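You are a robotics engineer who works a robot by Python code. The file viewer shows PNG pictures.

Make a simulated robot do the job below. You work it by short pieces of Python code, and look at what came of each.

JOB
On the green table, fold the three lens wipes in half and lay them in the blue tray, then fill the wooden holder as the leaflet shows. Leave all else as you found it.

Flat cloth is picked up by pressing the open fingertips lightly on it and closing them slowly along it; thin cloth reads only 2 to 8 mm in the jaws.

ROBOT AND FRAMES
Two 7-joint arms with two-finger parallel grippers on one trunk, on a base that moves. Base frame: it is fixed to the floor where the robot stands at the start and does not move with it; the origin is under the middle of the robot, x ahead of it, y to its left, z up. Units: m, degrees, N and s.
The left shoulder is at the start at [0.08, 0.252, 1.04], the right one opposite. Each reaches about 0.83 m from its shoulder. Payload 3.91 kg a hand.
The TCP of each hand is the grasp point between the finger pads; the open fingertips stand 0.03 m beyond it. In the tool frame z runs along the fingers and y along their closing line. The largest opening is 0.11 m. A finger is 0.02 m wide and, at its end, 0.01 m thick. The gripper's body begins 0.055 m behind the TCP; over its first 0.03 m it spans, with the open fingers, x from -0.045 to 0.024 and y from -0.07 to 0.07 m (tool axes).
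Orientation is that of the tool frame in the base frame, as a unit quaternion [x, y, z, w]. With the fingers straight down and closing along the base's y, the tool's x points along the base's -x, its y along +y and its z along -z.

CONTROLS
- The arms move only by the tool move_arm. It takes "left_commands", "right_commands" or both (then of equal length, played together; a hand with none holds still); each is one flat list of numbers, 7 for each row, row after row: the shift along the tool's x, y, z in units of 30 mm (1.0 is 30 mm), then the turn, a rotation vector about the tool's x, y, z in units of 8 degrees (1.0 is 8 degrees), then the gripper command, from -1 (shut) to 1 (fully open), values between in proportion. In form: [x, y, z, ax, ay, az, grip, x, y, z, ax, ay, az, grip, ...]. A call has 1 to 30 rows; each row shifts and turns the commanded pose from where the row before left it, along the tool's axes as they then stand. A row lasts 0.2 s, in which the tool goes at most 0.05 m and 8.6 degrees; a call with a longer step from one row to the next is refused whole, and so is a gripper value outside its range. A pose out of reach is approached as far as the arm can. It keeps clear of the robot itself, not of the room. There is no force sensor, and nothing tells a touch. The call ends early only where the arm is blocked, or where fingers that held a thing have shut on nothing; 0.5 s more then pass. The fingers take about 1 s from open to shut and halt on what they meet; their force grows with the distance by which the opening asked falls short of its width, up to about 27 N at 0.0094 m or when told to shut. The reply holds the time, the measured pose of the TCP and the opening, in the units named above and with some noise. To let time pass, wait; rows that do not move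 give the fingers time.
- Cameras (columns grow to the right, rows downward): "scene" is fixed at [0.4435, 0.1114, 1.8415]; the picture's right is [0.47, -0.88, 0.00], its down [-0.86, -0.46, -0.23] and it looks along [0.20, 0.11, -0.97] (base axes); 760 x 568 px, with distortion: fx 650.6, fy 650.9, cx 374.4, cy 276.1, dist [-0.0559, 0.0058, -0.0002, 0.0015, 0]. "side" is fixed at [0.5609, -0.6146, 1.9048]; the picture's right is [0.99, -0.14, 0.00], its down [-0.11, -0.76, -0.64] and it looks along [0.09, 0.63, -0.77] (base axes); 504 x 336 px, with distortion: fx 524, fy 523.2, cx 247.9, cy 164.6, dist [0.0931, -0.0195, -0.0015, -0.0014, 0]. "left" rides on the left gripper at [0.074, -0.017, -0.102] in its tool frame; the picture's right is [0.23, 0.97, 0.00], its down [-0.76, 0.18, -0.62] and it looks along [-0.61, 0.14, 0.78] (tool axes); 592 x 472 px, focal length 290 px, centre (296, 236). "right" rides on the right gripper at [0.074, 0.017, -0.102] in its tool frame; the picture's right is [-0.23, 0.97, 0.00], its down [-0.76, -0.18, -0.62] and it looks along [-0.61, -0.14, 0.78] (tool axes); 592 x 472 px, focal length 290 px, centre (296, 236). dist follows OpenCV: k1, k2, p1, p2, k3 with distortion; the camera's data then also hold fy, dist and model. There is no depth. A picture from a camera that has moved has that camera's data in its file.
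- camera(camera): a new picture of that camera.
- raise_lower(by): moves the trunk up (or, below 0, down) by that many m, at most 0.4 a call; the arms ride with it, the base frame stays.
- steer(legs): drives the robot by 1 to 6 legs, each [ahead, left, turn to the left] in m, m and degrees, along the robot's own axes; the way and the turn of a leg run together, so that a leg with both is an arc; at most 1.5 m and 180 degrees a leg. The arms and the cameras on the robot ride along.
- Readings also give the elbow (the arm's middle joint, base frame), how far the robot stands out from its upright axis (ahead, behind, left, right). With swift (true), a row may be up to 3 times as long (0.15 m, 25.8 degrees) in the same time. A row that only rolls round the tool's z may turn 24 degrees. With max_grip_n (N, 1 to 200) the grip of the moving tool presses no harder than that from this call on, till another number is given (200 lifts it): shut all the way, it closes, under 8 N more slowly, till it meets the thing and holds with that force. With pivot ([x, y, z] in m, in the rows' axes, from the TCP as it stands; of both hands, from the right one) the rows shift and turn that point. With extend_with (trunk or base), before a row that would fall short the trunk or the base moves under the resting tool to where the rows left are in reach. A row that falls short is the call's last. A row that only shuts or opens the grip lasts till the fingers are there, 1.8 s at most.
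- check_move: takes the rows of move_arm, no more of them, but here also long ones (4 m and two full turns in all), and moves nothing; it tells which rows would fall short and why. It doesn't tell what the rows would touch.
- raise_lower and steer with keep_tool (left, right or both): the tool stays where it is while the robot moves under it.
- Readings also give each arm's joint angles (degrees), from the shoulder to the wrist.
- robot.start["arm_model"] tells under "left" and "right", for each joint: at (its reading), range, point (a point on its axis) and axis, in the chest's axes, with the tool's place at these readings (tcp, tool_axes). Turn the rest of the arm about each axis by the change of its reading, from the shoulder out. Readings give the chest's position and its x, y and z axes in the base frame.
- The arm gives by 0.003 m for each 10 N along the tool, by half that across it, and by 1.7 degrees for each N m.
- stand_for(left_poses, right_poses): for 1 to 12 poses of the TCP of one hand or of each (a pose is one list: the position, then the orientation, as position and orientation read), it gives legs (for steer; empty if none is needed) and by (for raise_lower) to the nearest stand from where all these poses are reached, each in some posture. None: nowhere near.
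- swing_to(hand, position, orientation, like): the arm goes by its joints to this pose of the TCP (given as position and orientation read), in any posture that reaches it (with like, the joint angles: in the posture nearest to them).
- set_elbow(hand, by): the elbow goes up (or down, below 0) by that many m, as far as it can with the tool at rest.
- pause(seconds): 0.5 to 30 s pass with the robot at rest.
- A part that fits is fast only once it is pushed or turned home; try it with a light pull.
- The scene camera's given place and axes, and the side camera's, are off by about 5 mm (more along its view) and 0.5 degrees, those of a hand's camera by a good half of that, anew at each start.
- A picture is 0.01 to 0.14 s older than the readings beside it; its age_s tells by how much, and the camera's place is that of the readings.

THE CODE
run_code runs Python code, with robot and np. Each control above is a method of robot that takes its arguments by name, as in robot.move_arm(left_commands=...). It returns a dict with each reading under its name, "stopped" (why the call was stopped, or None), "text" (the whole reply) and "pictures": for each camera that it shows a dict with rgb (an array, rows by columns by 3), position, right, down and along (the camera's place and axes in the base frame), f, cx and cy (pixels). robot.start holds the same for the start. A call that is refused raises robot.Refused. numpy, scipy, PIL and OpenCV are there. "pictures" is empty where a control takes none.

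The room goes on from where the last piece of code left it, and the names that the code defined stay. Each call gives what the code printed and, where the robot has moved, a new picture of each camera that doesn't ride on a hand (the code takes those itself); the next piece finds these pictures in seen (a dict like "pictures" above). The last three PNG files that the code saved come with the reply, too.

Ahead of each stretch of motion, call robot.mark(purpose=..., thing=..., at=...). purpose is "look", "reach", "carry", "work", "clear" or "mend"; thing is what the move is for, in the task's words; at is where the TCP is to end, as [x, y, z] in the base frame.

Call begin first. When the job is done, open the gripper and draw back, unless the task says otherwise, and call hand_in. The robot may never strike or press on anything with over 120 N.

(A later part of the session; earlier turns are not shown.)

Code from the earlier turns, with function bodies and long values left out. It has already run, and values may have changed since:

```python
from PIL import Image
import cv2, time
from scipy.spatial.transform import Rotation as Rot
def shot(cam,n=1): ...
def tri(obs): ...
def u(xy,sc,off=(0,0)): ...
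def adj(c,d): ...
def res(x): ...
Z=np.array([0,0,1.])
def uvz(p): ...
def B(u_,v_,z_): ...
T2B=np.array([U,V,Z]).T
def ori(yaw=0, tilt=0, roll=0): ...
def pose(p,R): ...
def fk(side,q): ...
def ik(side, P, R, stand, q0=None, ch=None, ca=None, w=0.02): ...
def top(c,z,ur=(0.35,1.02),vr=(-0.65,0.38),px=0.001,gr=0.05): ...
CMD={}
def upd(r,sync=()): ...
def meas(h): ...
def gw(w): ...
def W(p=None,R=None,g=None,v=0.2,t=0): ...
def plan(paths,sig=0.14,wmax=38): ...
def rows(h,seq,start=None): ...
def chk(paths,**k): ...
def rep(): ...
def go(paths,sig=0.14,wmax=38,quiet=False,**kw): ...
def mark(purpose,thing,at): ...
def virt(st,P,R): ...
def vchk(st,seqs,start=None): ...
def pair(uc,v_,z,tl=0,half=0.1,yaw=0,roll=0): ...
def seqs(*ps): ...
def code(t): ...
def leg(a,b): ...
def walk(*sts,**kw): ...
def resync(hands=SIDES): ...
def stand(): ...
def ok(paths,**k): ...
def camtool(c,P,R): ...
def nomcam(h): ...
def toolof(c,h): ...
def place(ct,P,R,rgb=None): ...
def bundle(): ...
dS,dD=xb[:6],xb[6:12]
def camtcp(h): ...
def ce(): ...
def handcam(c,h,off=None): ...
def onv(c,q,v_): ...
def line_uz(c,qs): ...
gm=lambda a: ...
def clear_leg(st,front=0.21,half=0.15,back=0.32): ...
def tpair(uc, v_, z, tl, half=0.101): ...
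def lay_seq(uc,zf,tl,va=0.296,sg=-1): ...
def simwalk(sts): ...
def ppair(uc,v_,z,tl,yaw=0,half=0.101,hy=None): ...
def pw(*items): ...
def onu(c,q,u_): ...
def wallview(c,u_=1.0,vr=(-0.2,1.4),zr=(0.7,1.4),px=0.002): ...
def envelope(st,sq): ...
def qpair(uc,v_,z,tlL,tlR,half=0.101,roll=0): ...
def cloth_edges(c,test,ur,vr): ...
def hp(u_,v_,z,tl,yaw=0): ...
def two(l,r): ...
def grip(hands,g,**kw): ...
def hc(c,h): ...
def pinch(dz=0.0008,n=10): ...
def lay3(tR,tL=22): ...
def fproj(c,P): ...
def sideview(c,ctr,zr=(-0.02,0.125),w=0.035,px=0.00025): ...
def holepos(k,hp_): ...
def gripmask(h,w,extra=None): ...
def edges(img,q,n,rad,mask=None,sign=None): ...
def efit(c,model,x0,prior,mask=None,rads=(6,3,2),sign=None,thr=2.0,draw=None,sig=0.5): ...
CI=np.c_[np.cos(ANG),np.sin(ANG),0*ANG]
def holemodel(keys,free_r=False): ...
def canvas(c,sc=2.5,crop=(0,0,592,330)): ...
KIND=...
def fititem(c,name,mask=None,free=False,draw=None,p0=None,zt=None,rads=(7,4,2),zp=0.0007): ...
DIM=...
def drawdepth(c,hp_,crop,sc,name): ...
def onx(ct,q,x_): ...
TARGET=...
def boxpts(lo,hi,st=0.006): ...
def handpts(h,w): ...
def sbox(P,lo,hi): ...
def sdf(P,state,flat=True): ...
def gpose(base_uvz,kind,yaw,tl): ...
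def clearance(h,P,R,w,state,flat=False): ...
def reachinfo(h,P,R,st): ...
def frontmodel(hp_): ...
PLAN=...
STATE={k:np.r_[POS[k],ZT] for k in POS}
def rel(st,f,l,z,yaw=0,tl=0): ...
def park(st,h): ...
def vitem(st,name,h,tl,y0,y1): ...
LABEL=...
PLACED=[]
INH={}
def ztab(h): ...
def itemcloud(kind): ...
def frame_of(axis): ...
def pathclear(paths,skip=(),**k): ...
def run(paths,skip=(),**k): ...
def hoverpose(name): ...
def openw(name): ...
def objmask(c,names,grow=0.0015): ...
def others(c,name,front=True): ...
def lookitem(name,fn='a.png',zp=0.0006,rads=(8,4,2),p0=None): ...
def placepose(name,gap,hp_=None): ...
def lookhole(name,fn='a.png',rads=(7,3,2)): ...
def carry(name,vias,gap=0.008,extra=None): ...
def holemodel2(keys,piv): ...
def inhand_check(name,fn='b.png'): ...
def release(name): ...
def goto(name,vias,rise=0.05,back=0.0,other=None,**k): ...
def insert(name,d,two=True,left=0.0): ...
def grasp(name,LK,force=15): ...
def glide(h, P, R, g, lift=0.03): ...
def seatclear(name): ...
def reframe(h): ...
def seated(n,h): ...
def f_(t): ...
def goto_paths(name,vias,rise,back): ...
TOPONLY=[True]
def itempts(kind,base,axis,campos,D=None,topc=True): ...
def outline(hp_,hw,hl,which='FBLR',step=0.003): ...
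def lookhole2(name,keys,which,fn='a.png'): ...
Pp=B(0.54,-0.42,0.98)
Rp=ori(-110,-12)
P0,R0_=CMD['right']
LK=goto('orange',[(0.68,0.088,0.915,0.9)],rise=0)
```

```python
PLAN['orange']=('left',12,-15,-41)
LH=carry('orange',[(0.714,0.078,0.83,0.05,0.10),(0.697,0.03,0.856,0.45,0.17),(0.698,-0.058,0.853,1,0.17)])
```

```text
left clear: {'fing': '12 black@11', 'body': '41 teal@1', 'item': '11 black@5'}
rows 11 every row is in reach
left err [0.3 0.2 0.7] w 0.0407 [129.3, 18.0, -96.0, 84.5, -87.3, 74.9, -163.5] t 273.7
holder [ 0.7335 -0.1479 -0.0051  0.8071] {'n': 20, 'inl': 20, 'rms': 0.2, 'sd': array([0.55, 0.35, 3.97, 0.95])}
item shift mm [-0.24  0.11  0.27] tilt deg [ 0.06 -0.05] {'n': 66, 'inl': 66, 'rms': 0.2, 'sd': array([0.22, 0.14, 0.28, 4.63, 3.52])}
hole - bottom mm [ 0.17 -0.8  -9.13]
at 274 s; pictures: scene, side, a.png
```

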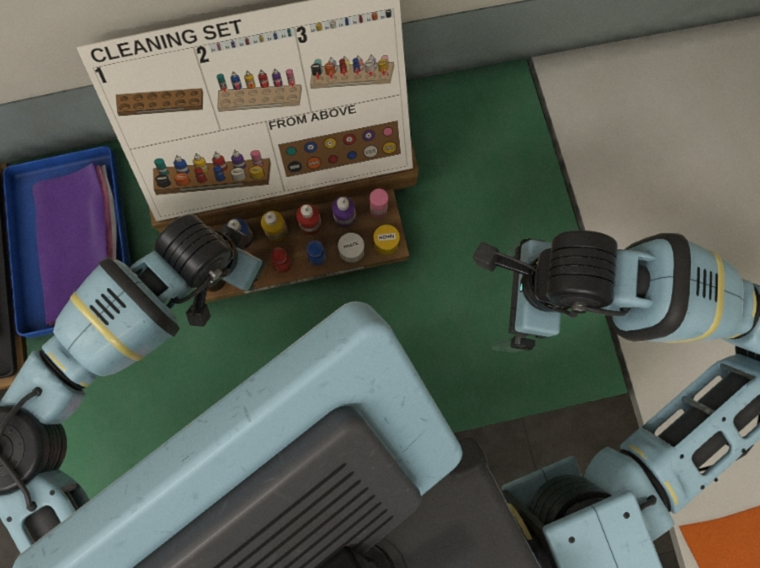

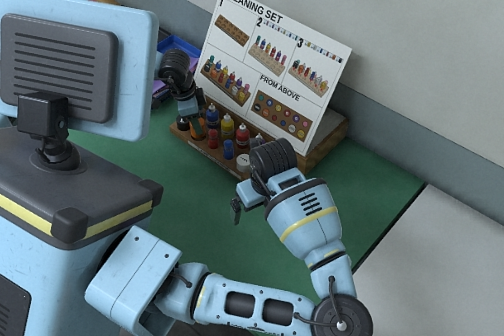

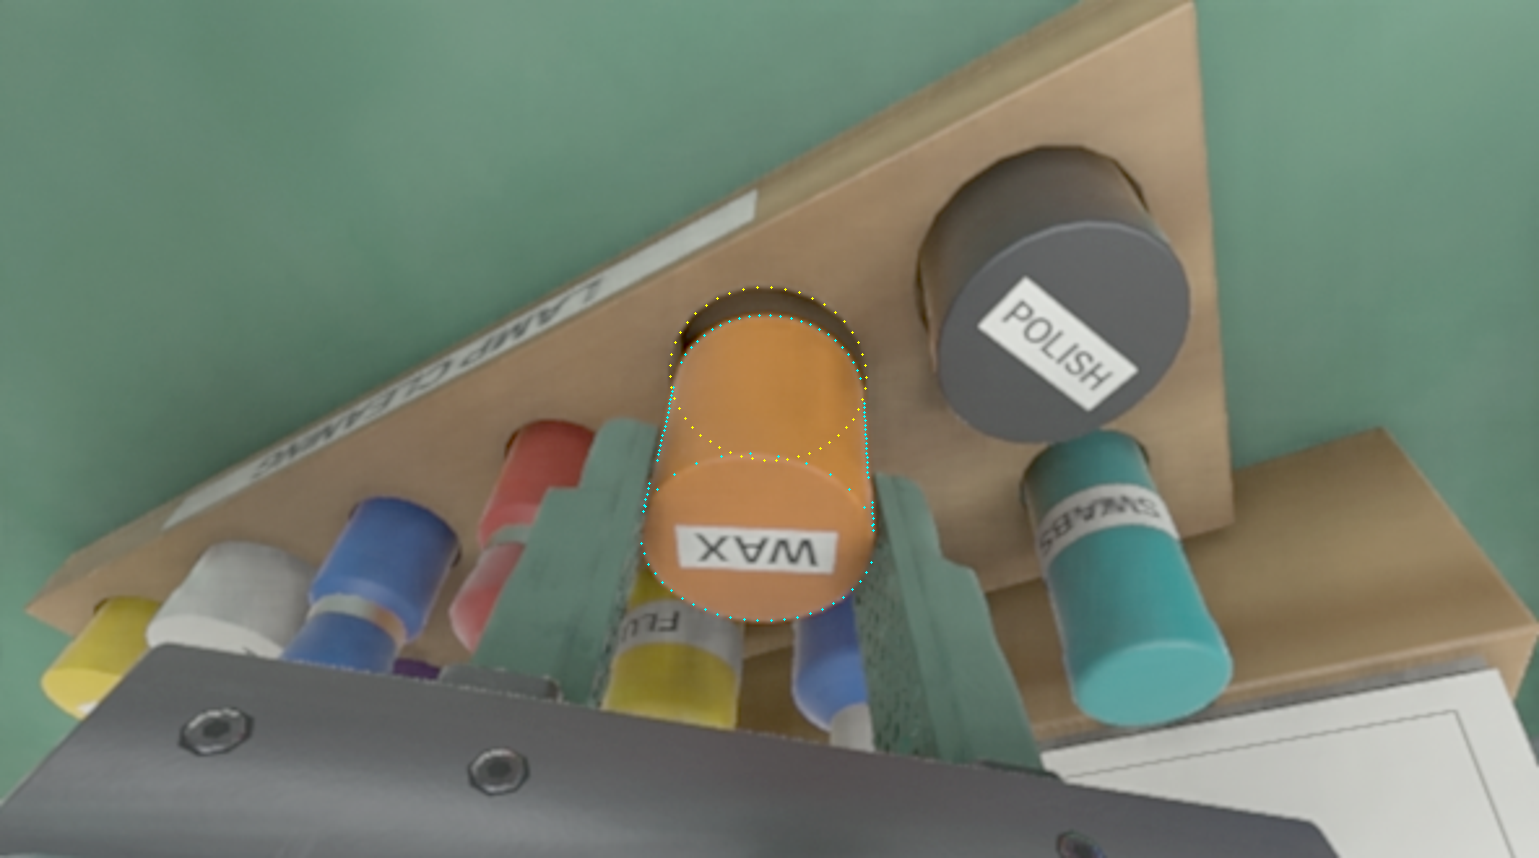

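```python
LH2=lookhole2('orange',['F2'],'FBL')
assert np.linalg.norm(LH2[0][:2]-LH[0][:2])<0.001
insert('orange',(LH[0]+LH2[0])/2,left=0.001)
```

```text
holder [ 0.7324 -0.1482 -0.0047  0.808 ] {'n': 254, 'inl': 215, 'rms': 0.33, 'sd': array([0.18, 0.12, 0.97, 0.42])}
item shift mm [-0.23  0.11  0.27] tilt deg [ 0.05 -0.05] {'n': 66, 'inl': 66, 'rms': 0.2, 'sd': array([0.22, 0.14, 0.27, 4.63, 3.53])}
hole - bottom mm [-0.92 -1.11 -8.22] cam [ 0.6219 -0.0085  0.9562]
Traceback (most recent call last):
  File "code118", line 3, in <module>
    assert np.linalg.norm(LH2[0][:2]-LH[0][:2])<0.001
           ^^^^^^^^^^^^^^^^^^^^^^^^^^^^^^^^^^^^^^^^^^
AssertionError
at 274 s; pictures: a.png
```

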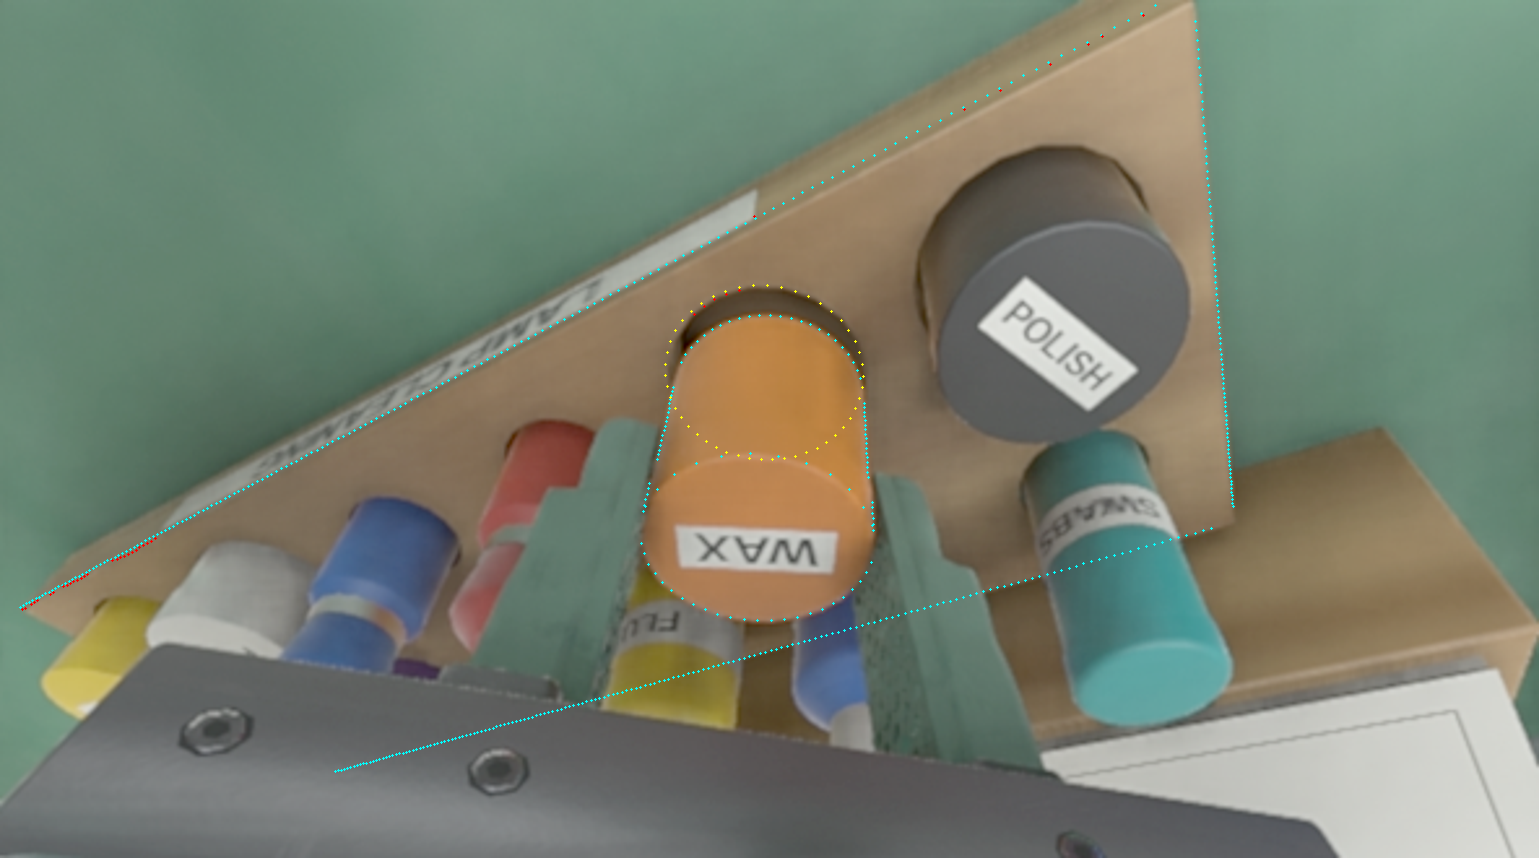

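```python
LH2=lookhole2('orange',['F2'],'BL')
print(LH[0],LH2[0])
```

```text
holder [ 0.7335 -0.1479 -0.0042  0.8071] {'n': 103, 'inl': 103, 'rms': 0.19, 'sd': array([0.33, 0.11, 1.58, 0.39])}
item shift mm [-0.23  0.11  0.27] tilt deg [ 0.05 -0.05] {'n': 66, 'inl': 66, 'rms': 0.2, 'sd': array([0.22, 0.14, 0.28, 4.62, 3.52])}
hole - bottom mm [ 0.17 -0.89 -9.13] cam [ 0.6219 -0.0085  0.9562]
[ 0.0002 -0.0008 -0.0091] [ 0.0002 -0.0009 -0.0091]
at 274 s; pictures: a.png
```

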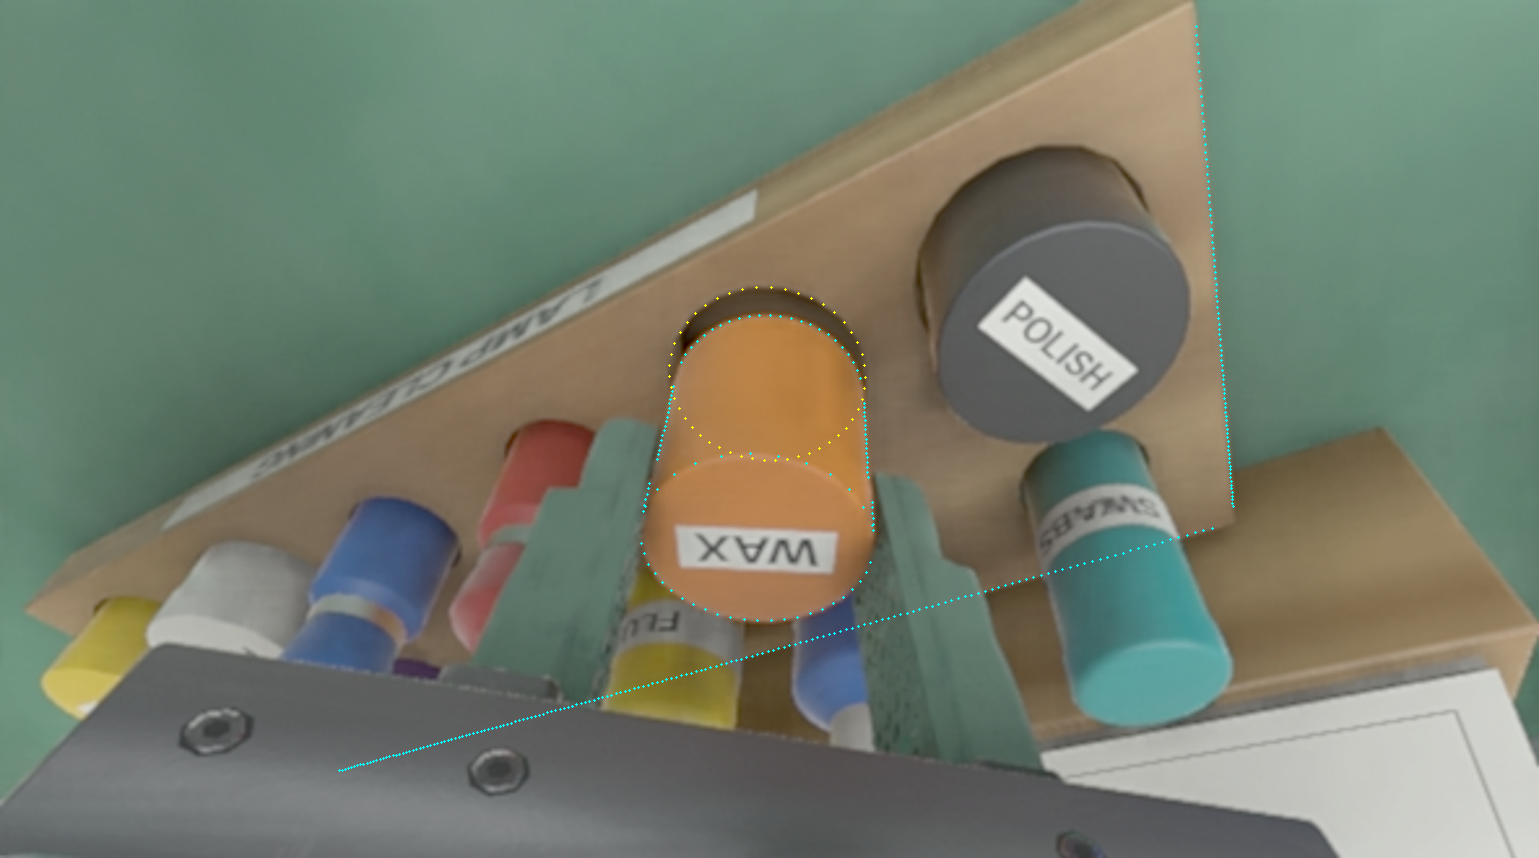

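```python
insert('orange',LH2[0],left=0.001)
```

```text
lag mm [ 0.3 -0.   0.4]
lag mm [0.2 0.1 0. ]
bottom at [ 0.7056 -0.0608  0.7908] t 276.1
at 276 s; pictures: scene, side, b.png
```

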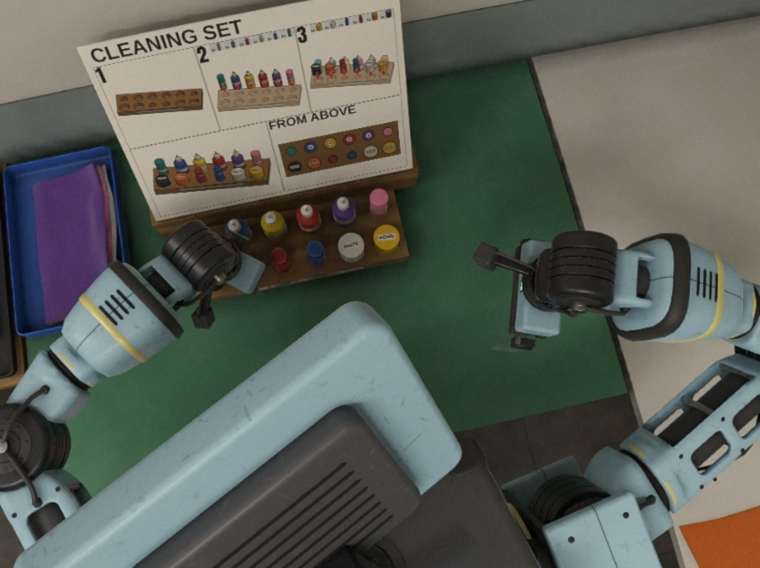

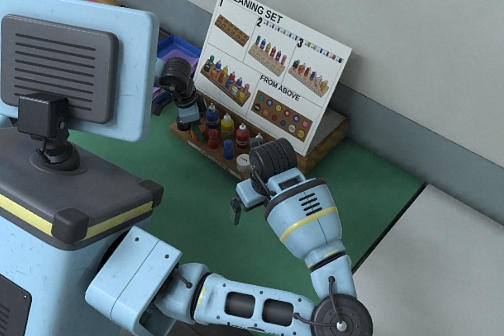

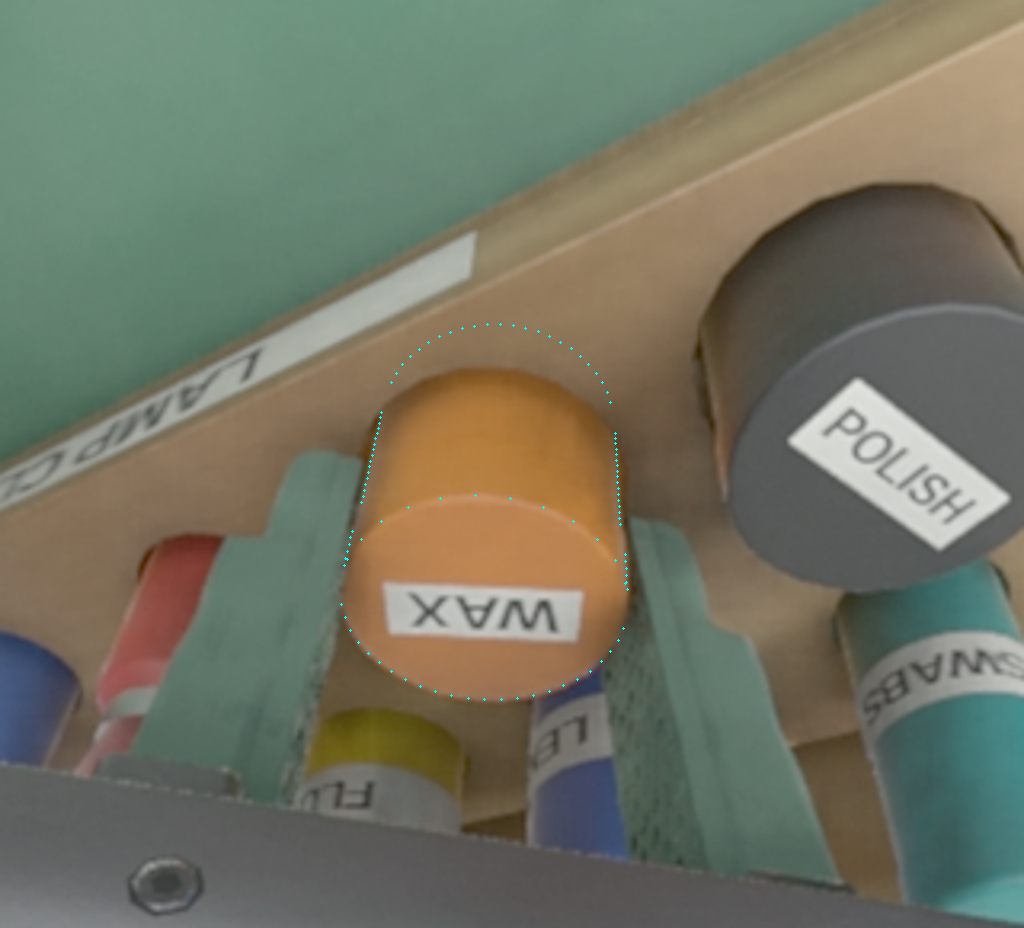

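```python
release('orange')
P0,R0_=CMD['left']; STATE['orange']=uvz(P0+R0_.apply(INH['orange'][0]))
xb_=R0_.apply([1,0,0])*[1,1,0]; xb_/=np.linalg.norm(xb_)
Pp=B(0.53,0.12,0.98); Rp=ori(-15,14)
mark('clear',LABEL['orange'],Pp)
run({'left':[W(P0+Z*0.06+xb_*0.012,v=0.12),W(Pp,Rp,1.0,v=0.22)]})
Sf=shot('scene',6); Df=shot('side',6); Lf=shot('left',4); Rf=shot('right',4)
Image.fromarray(cv2.resize(gm(Sf['rgb'])[0:350,0:470],None,fx=3.2,fy=3.2,interpolation=cv2.INTER_CUBIC)).save('a.png')
Image.fromarray(cv2.resize(gm(Df['rgb'])[20:210,130:370],None,fx=5.5,fy=5.5,interpolation=cv2.INTER_CUBIC)).save('b.png')
Image.fromarray(np.hstack([cv2.resize(gm(x['rgb'])[:330],None,fx=1.6,fy=1.6,interpolation=cv2.INTER_CUBIC) for x in (Lf,Rf)])).save('c.png')
```

```text
grip [0.0479] t 276.7 None
left clear: {'fing': '2 orange@1', 'body': '24 bbot@1'}
rows 11 every row is in reach
left err [-0.5  0.8  1. ] w 0.1094 [147.9, 59.2, -93.2, 126.5, -79.2, 86.5, -136.6] t 279.3
at 279 s; pictures: scene, side, a.png, b.png, c.png
```

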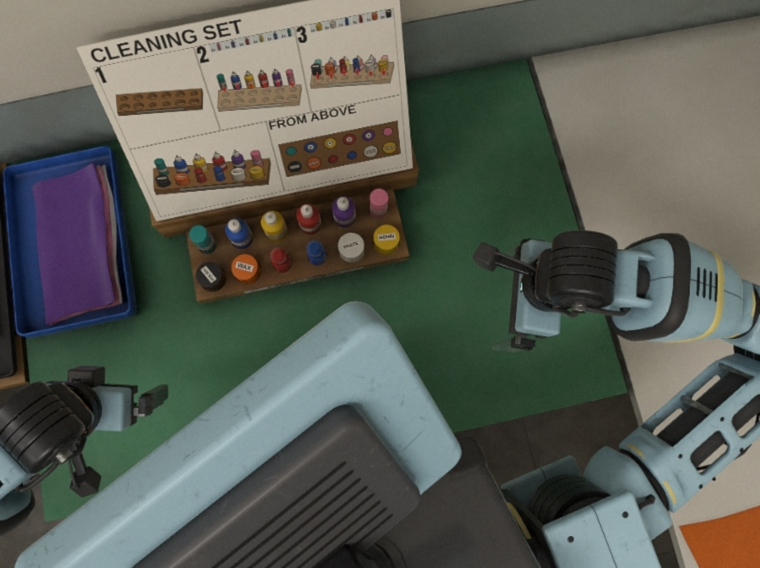

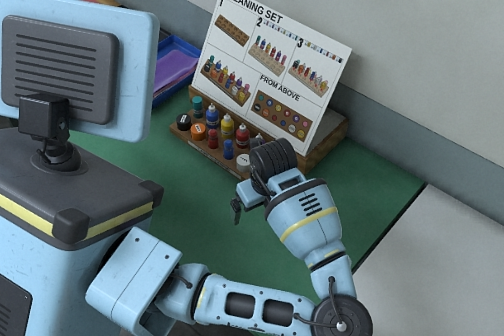

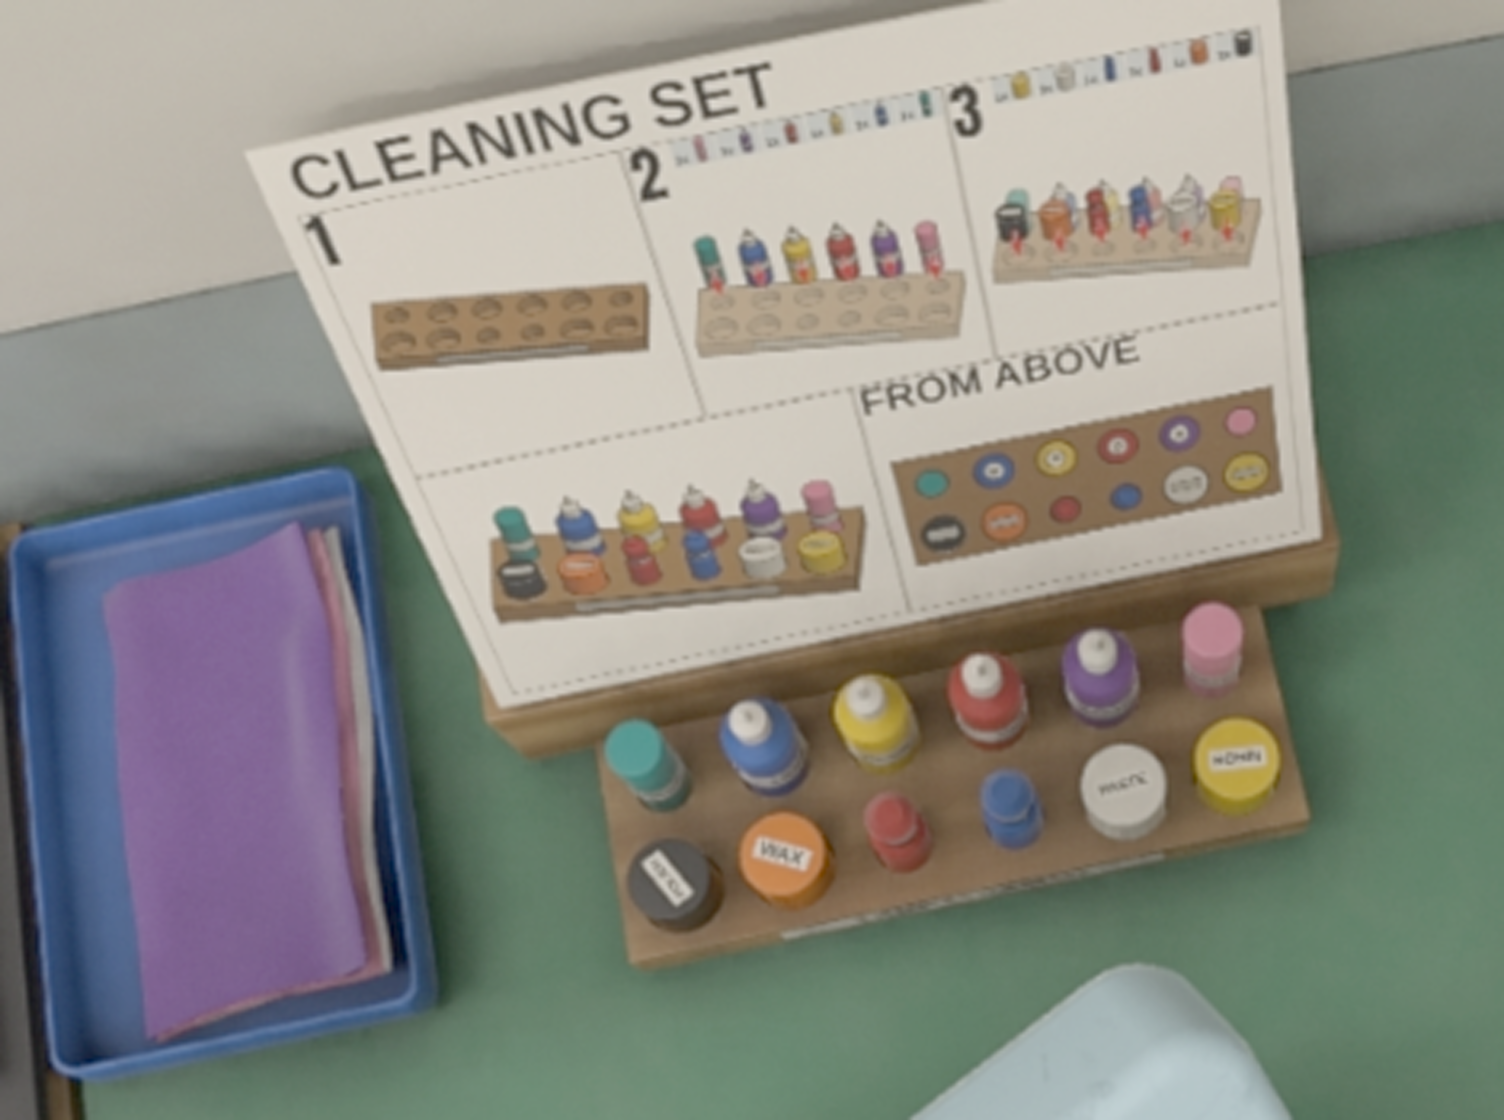

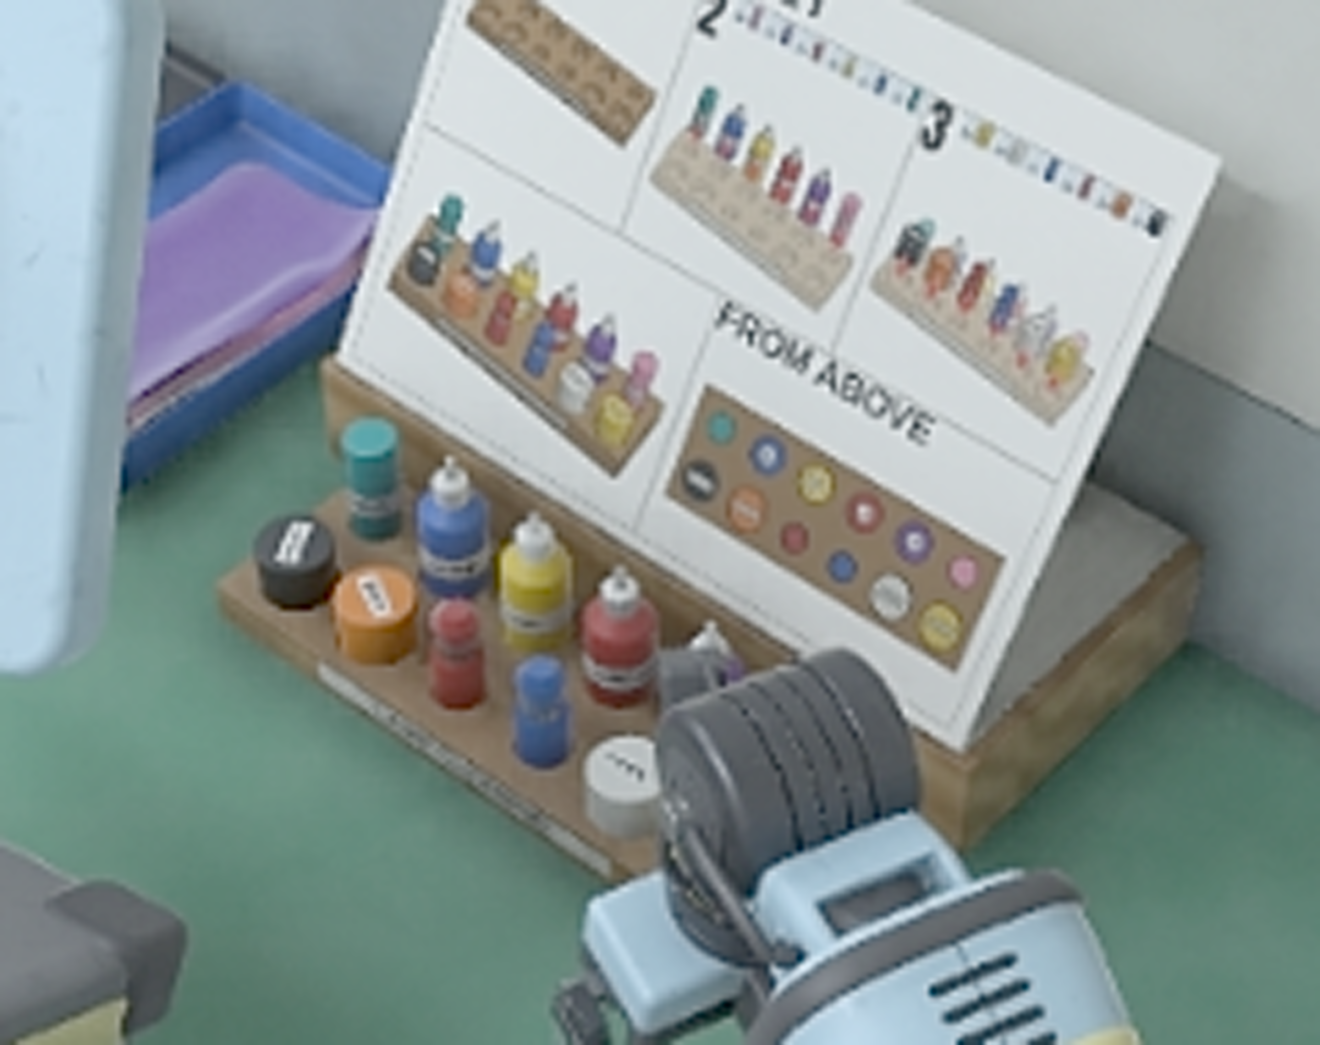

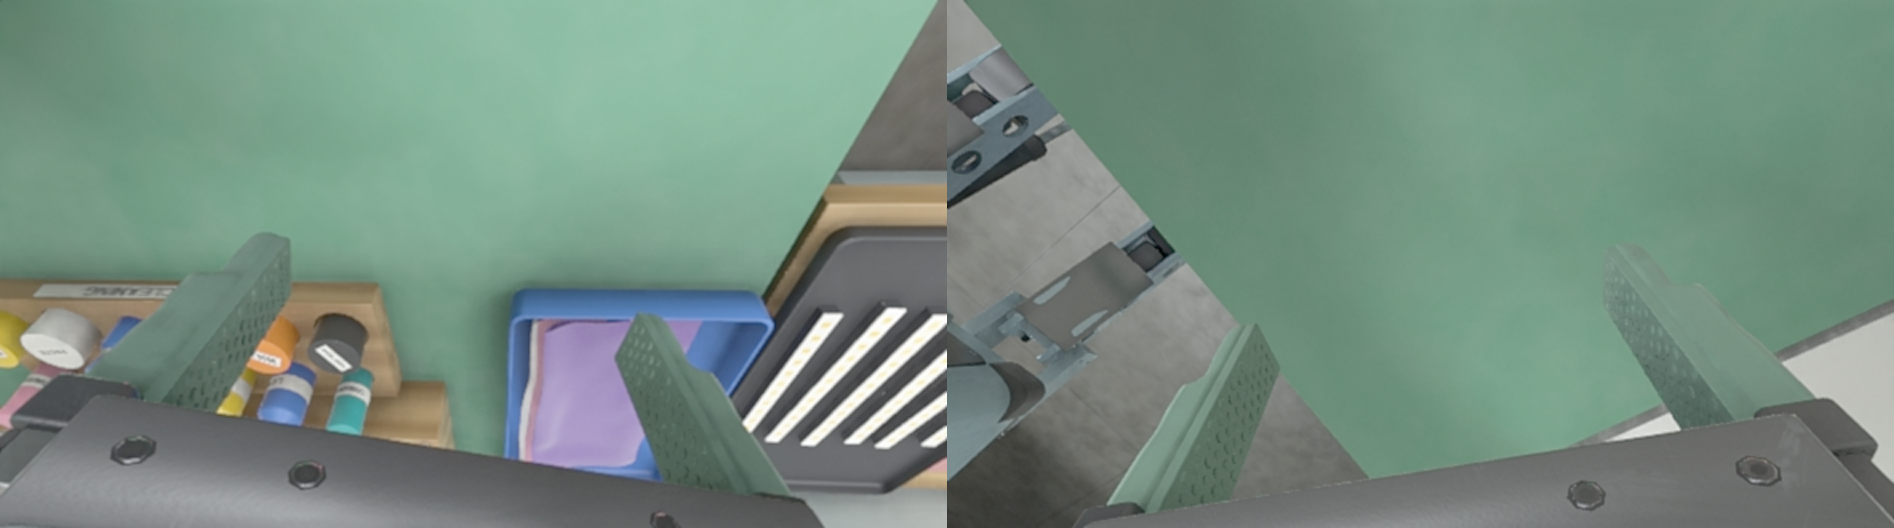

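```python
c=adj(Sf,dS); sc=5; box=(180,175,420,315)
im=cv2.resize(gm(Sf['rgb'])[box[1]:box[3],box[0]:box[2]],None,fx=sc,fy=sc,interpolation=cv2.INTER_CUBIC)
for n in PLACED:
    k=KIND[n]; b=seated(n,'left')
    for p in fproj(c,(b+Z*DIM[k]['h']+CI*DIM[k]['rt'])@T2B.T): cv2.circle(im,tuple(int(a) for a in (p-box[:2]+0.5)*sc),1,(0,255,255),-1)
Image.fromarray(im).save('a.png')
Image.fromarray(np.hstack([gm(robot.start['pictures']['scene']['rgb']),gm(Sf['rgb'])])).save('b.png')
print(len(PLACED),{n:TARGET[n] for n in PLACED}); rep()
```

```text
12 {'pinktube': 'B6', 'pbot': 'B5', 'rbot': 'B4', 'teal': 'B1', 'ybot': 'B3', 'bbot': 'B2', 'bvial': 'F4', 'white': 'F5', 'yjar': 'F6', 'rvial': 'F3', 'black': 'F1', 'orange': 'F2'}
left [0.5295 0.1208 0.981 ] err mm [-0.5  0.8  1. ] rot [-0.  -0.1 -0.2] w 0.1094 [147.9, 59.2, -93.2, 126.5, -79.2, 86.5, -136.6] elb [0.3  0.38 1.12]
right [ 0.539  -0.4218  0.9816] err mm [-1.  -1.8  1.6] rot [-0.2 -0.1  0.1] w 0.1098 [135.3, 79.0, -74.5, 134.5, -68.7, 95.3, -1.6] elb [ 0.39 -0.72  1.07]
t 279.3 stand [ 0.1314 -0.1794  9.4087] chest [0.2586, -0.0013, 1.0505]
at 279 s; pictures: a.png, b.png
```

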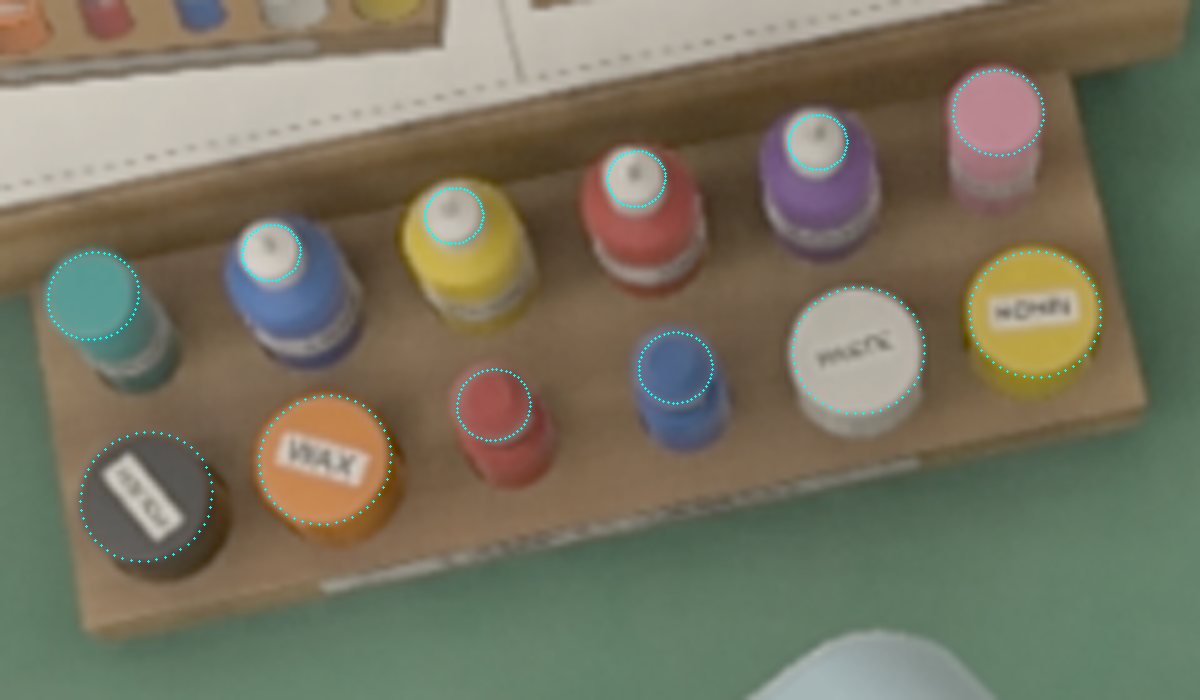

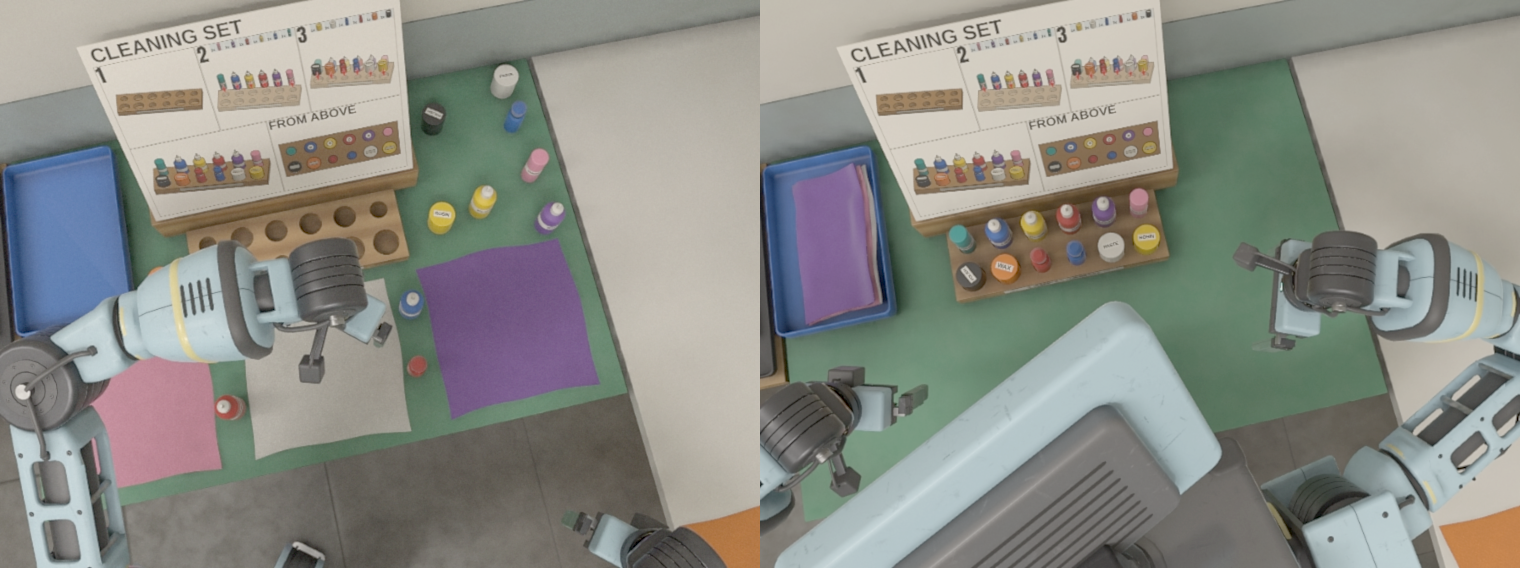

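Request:
hand_in()

```text
Handed in.
```

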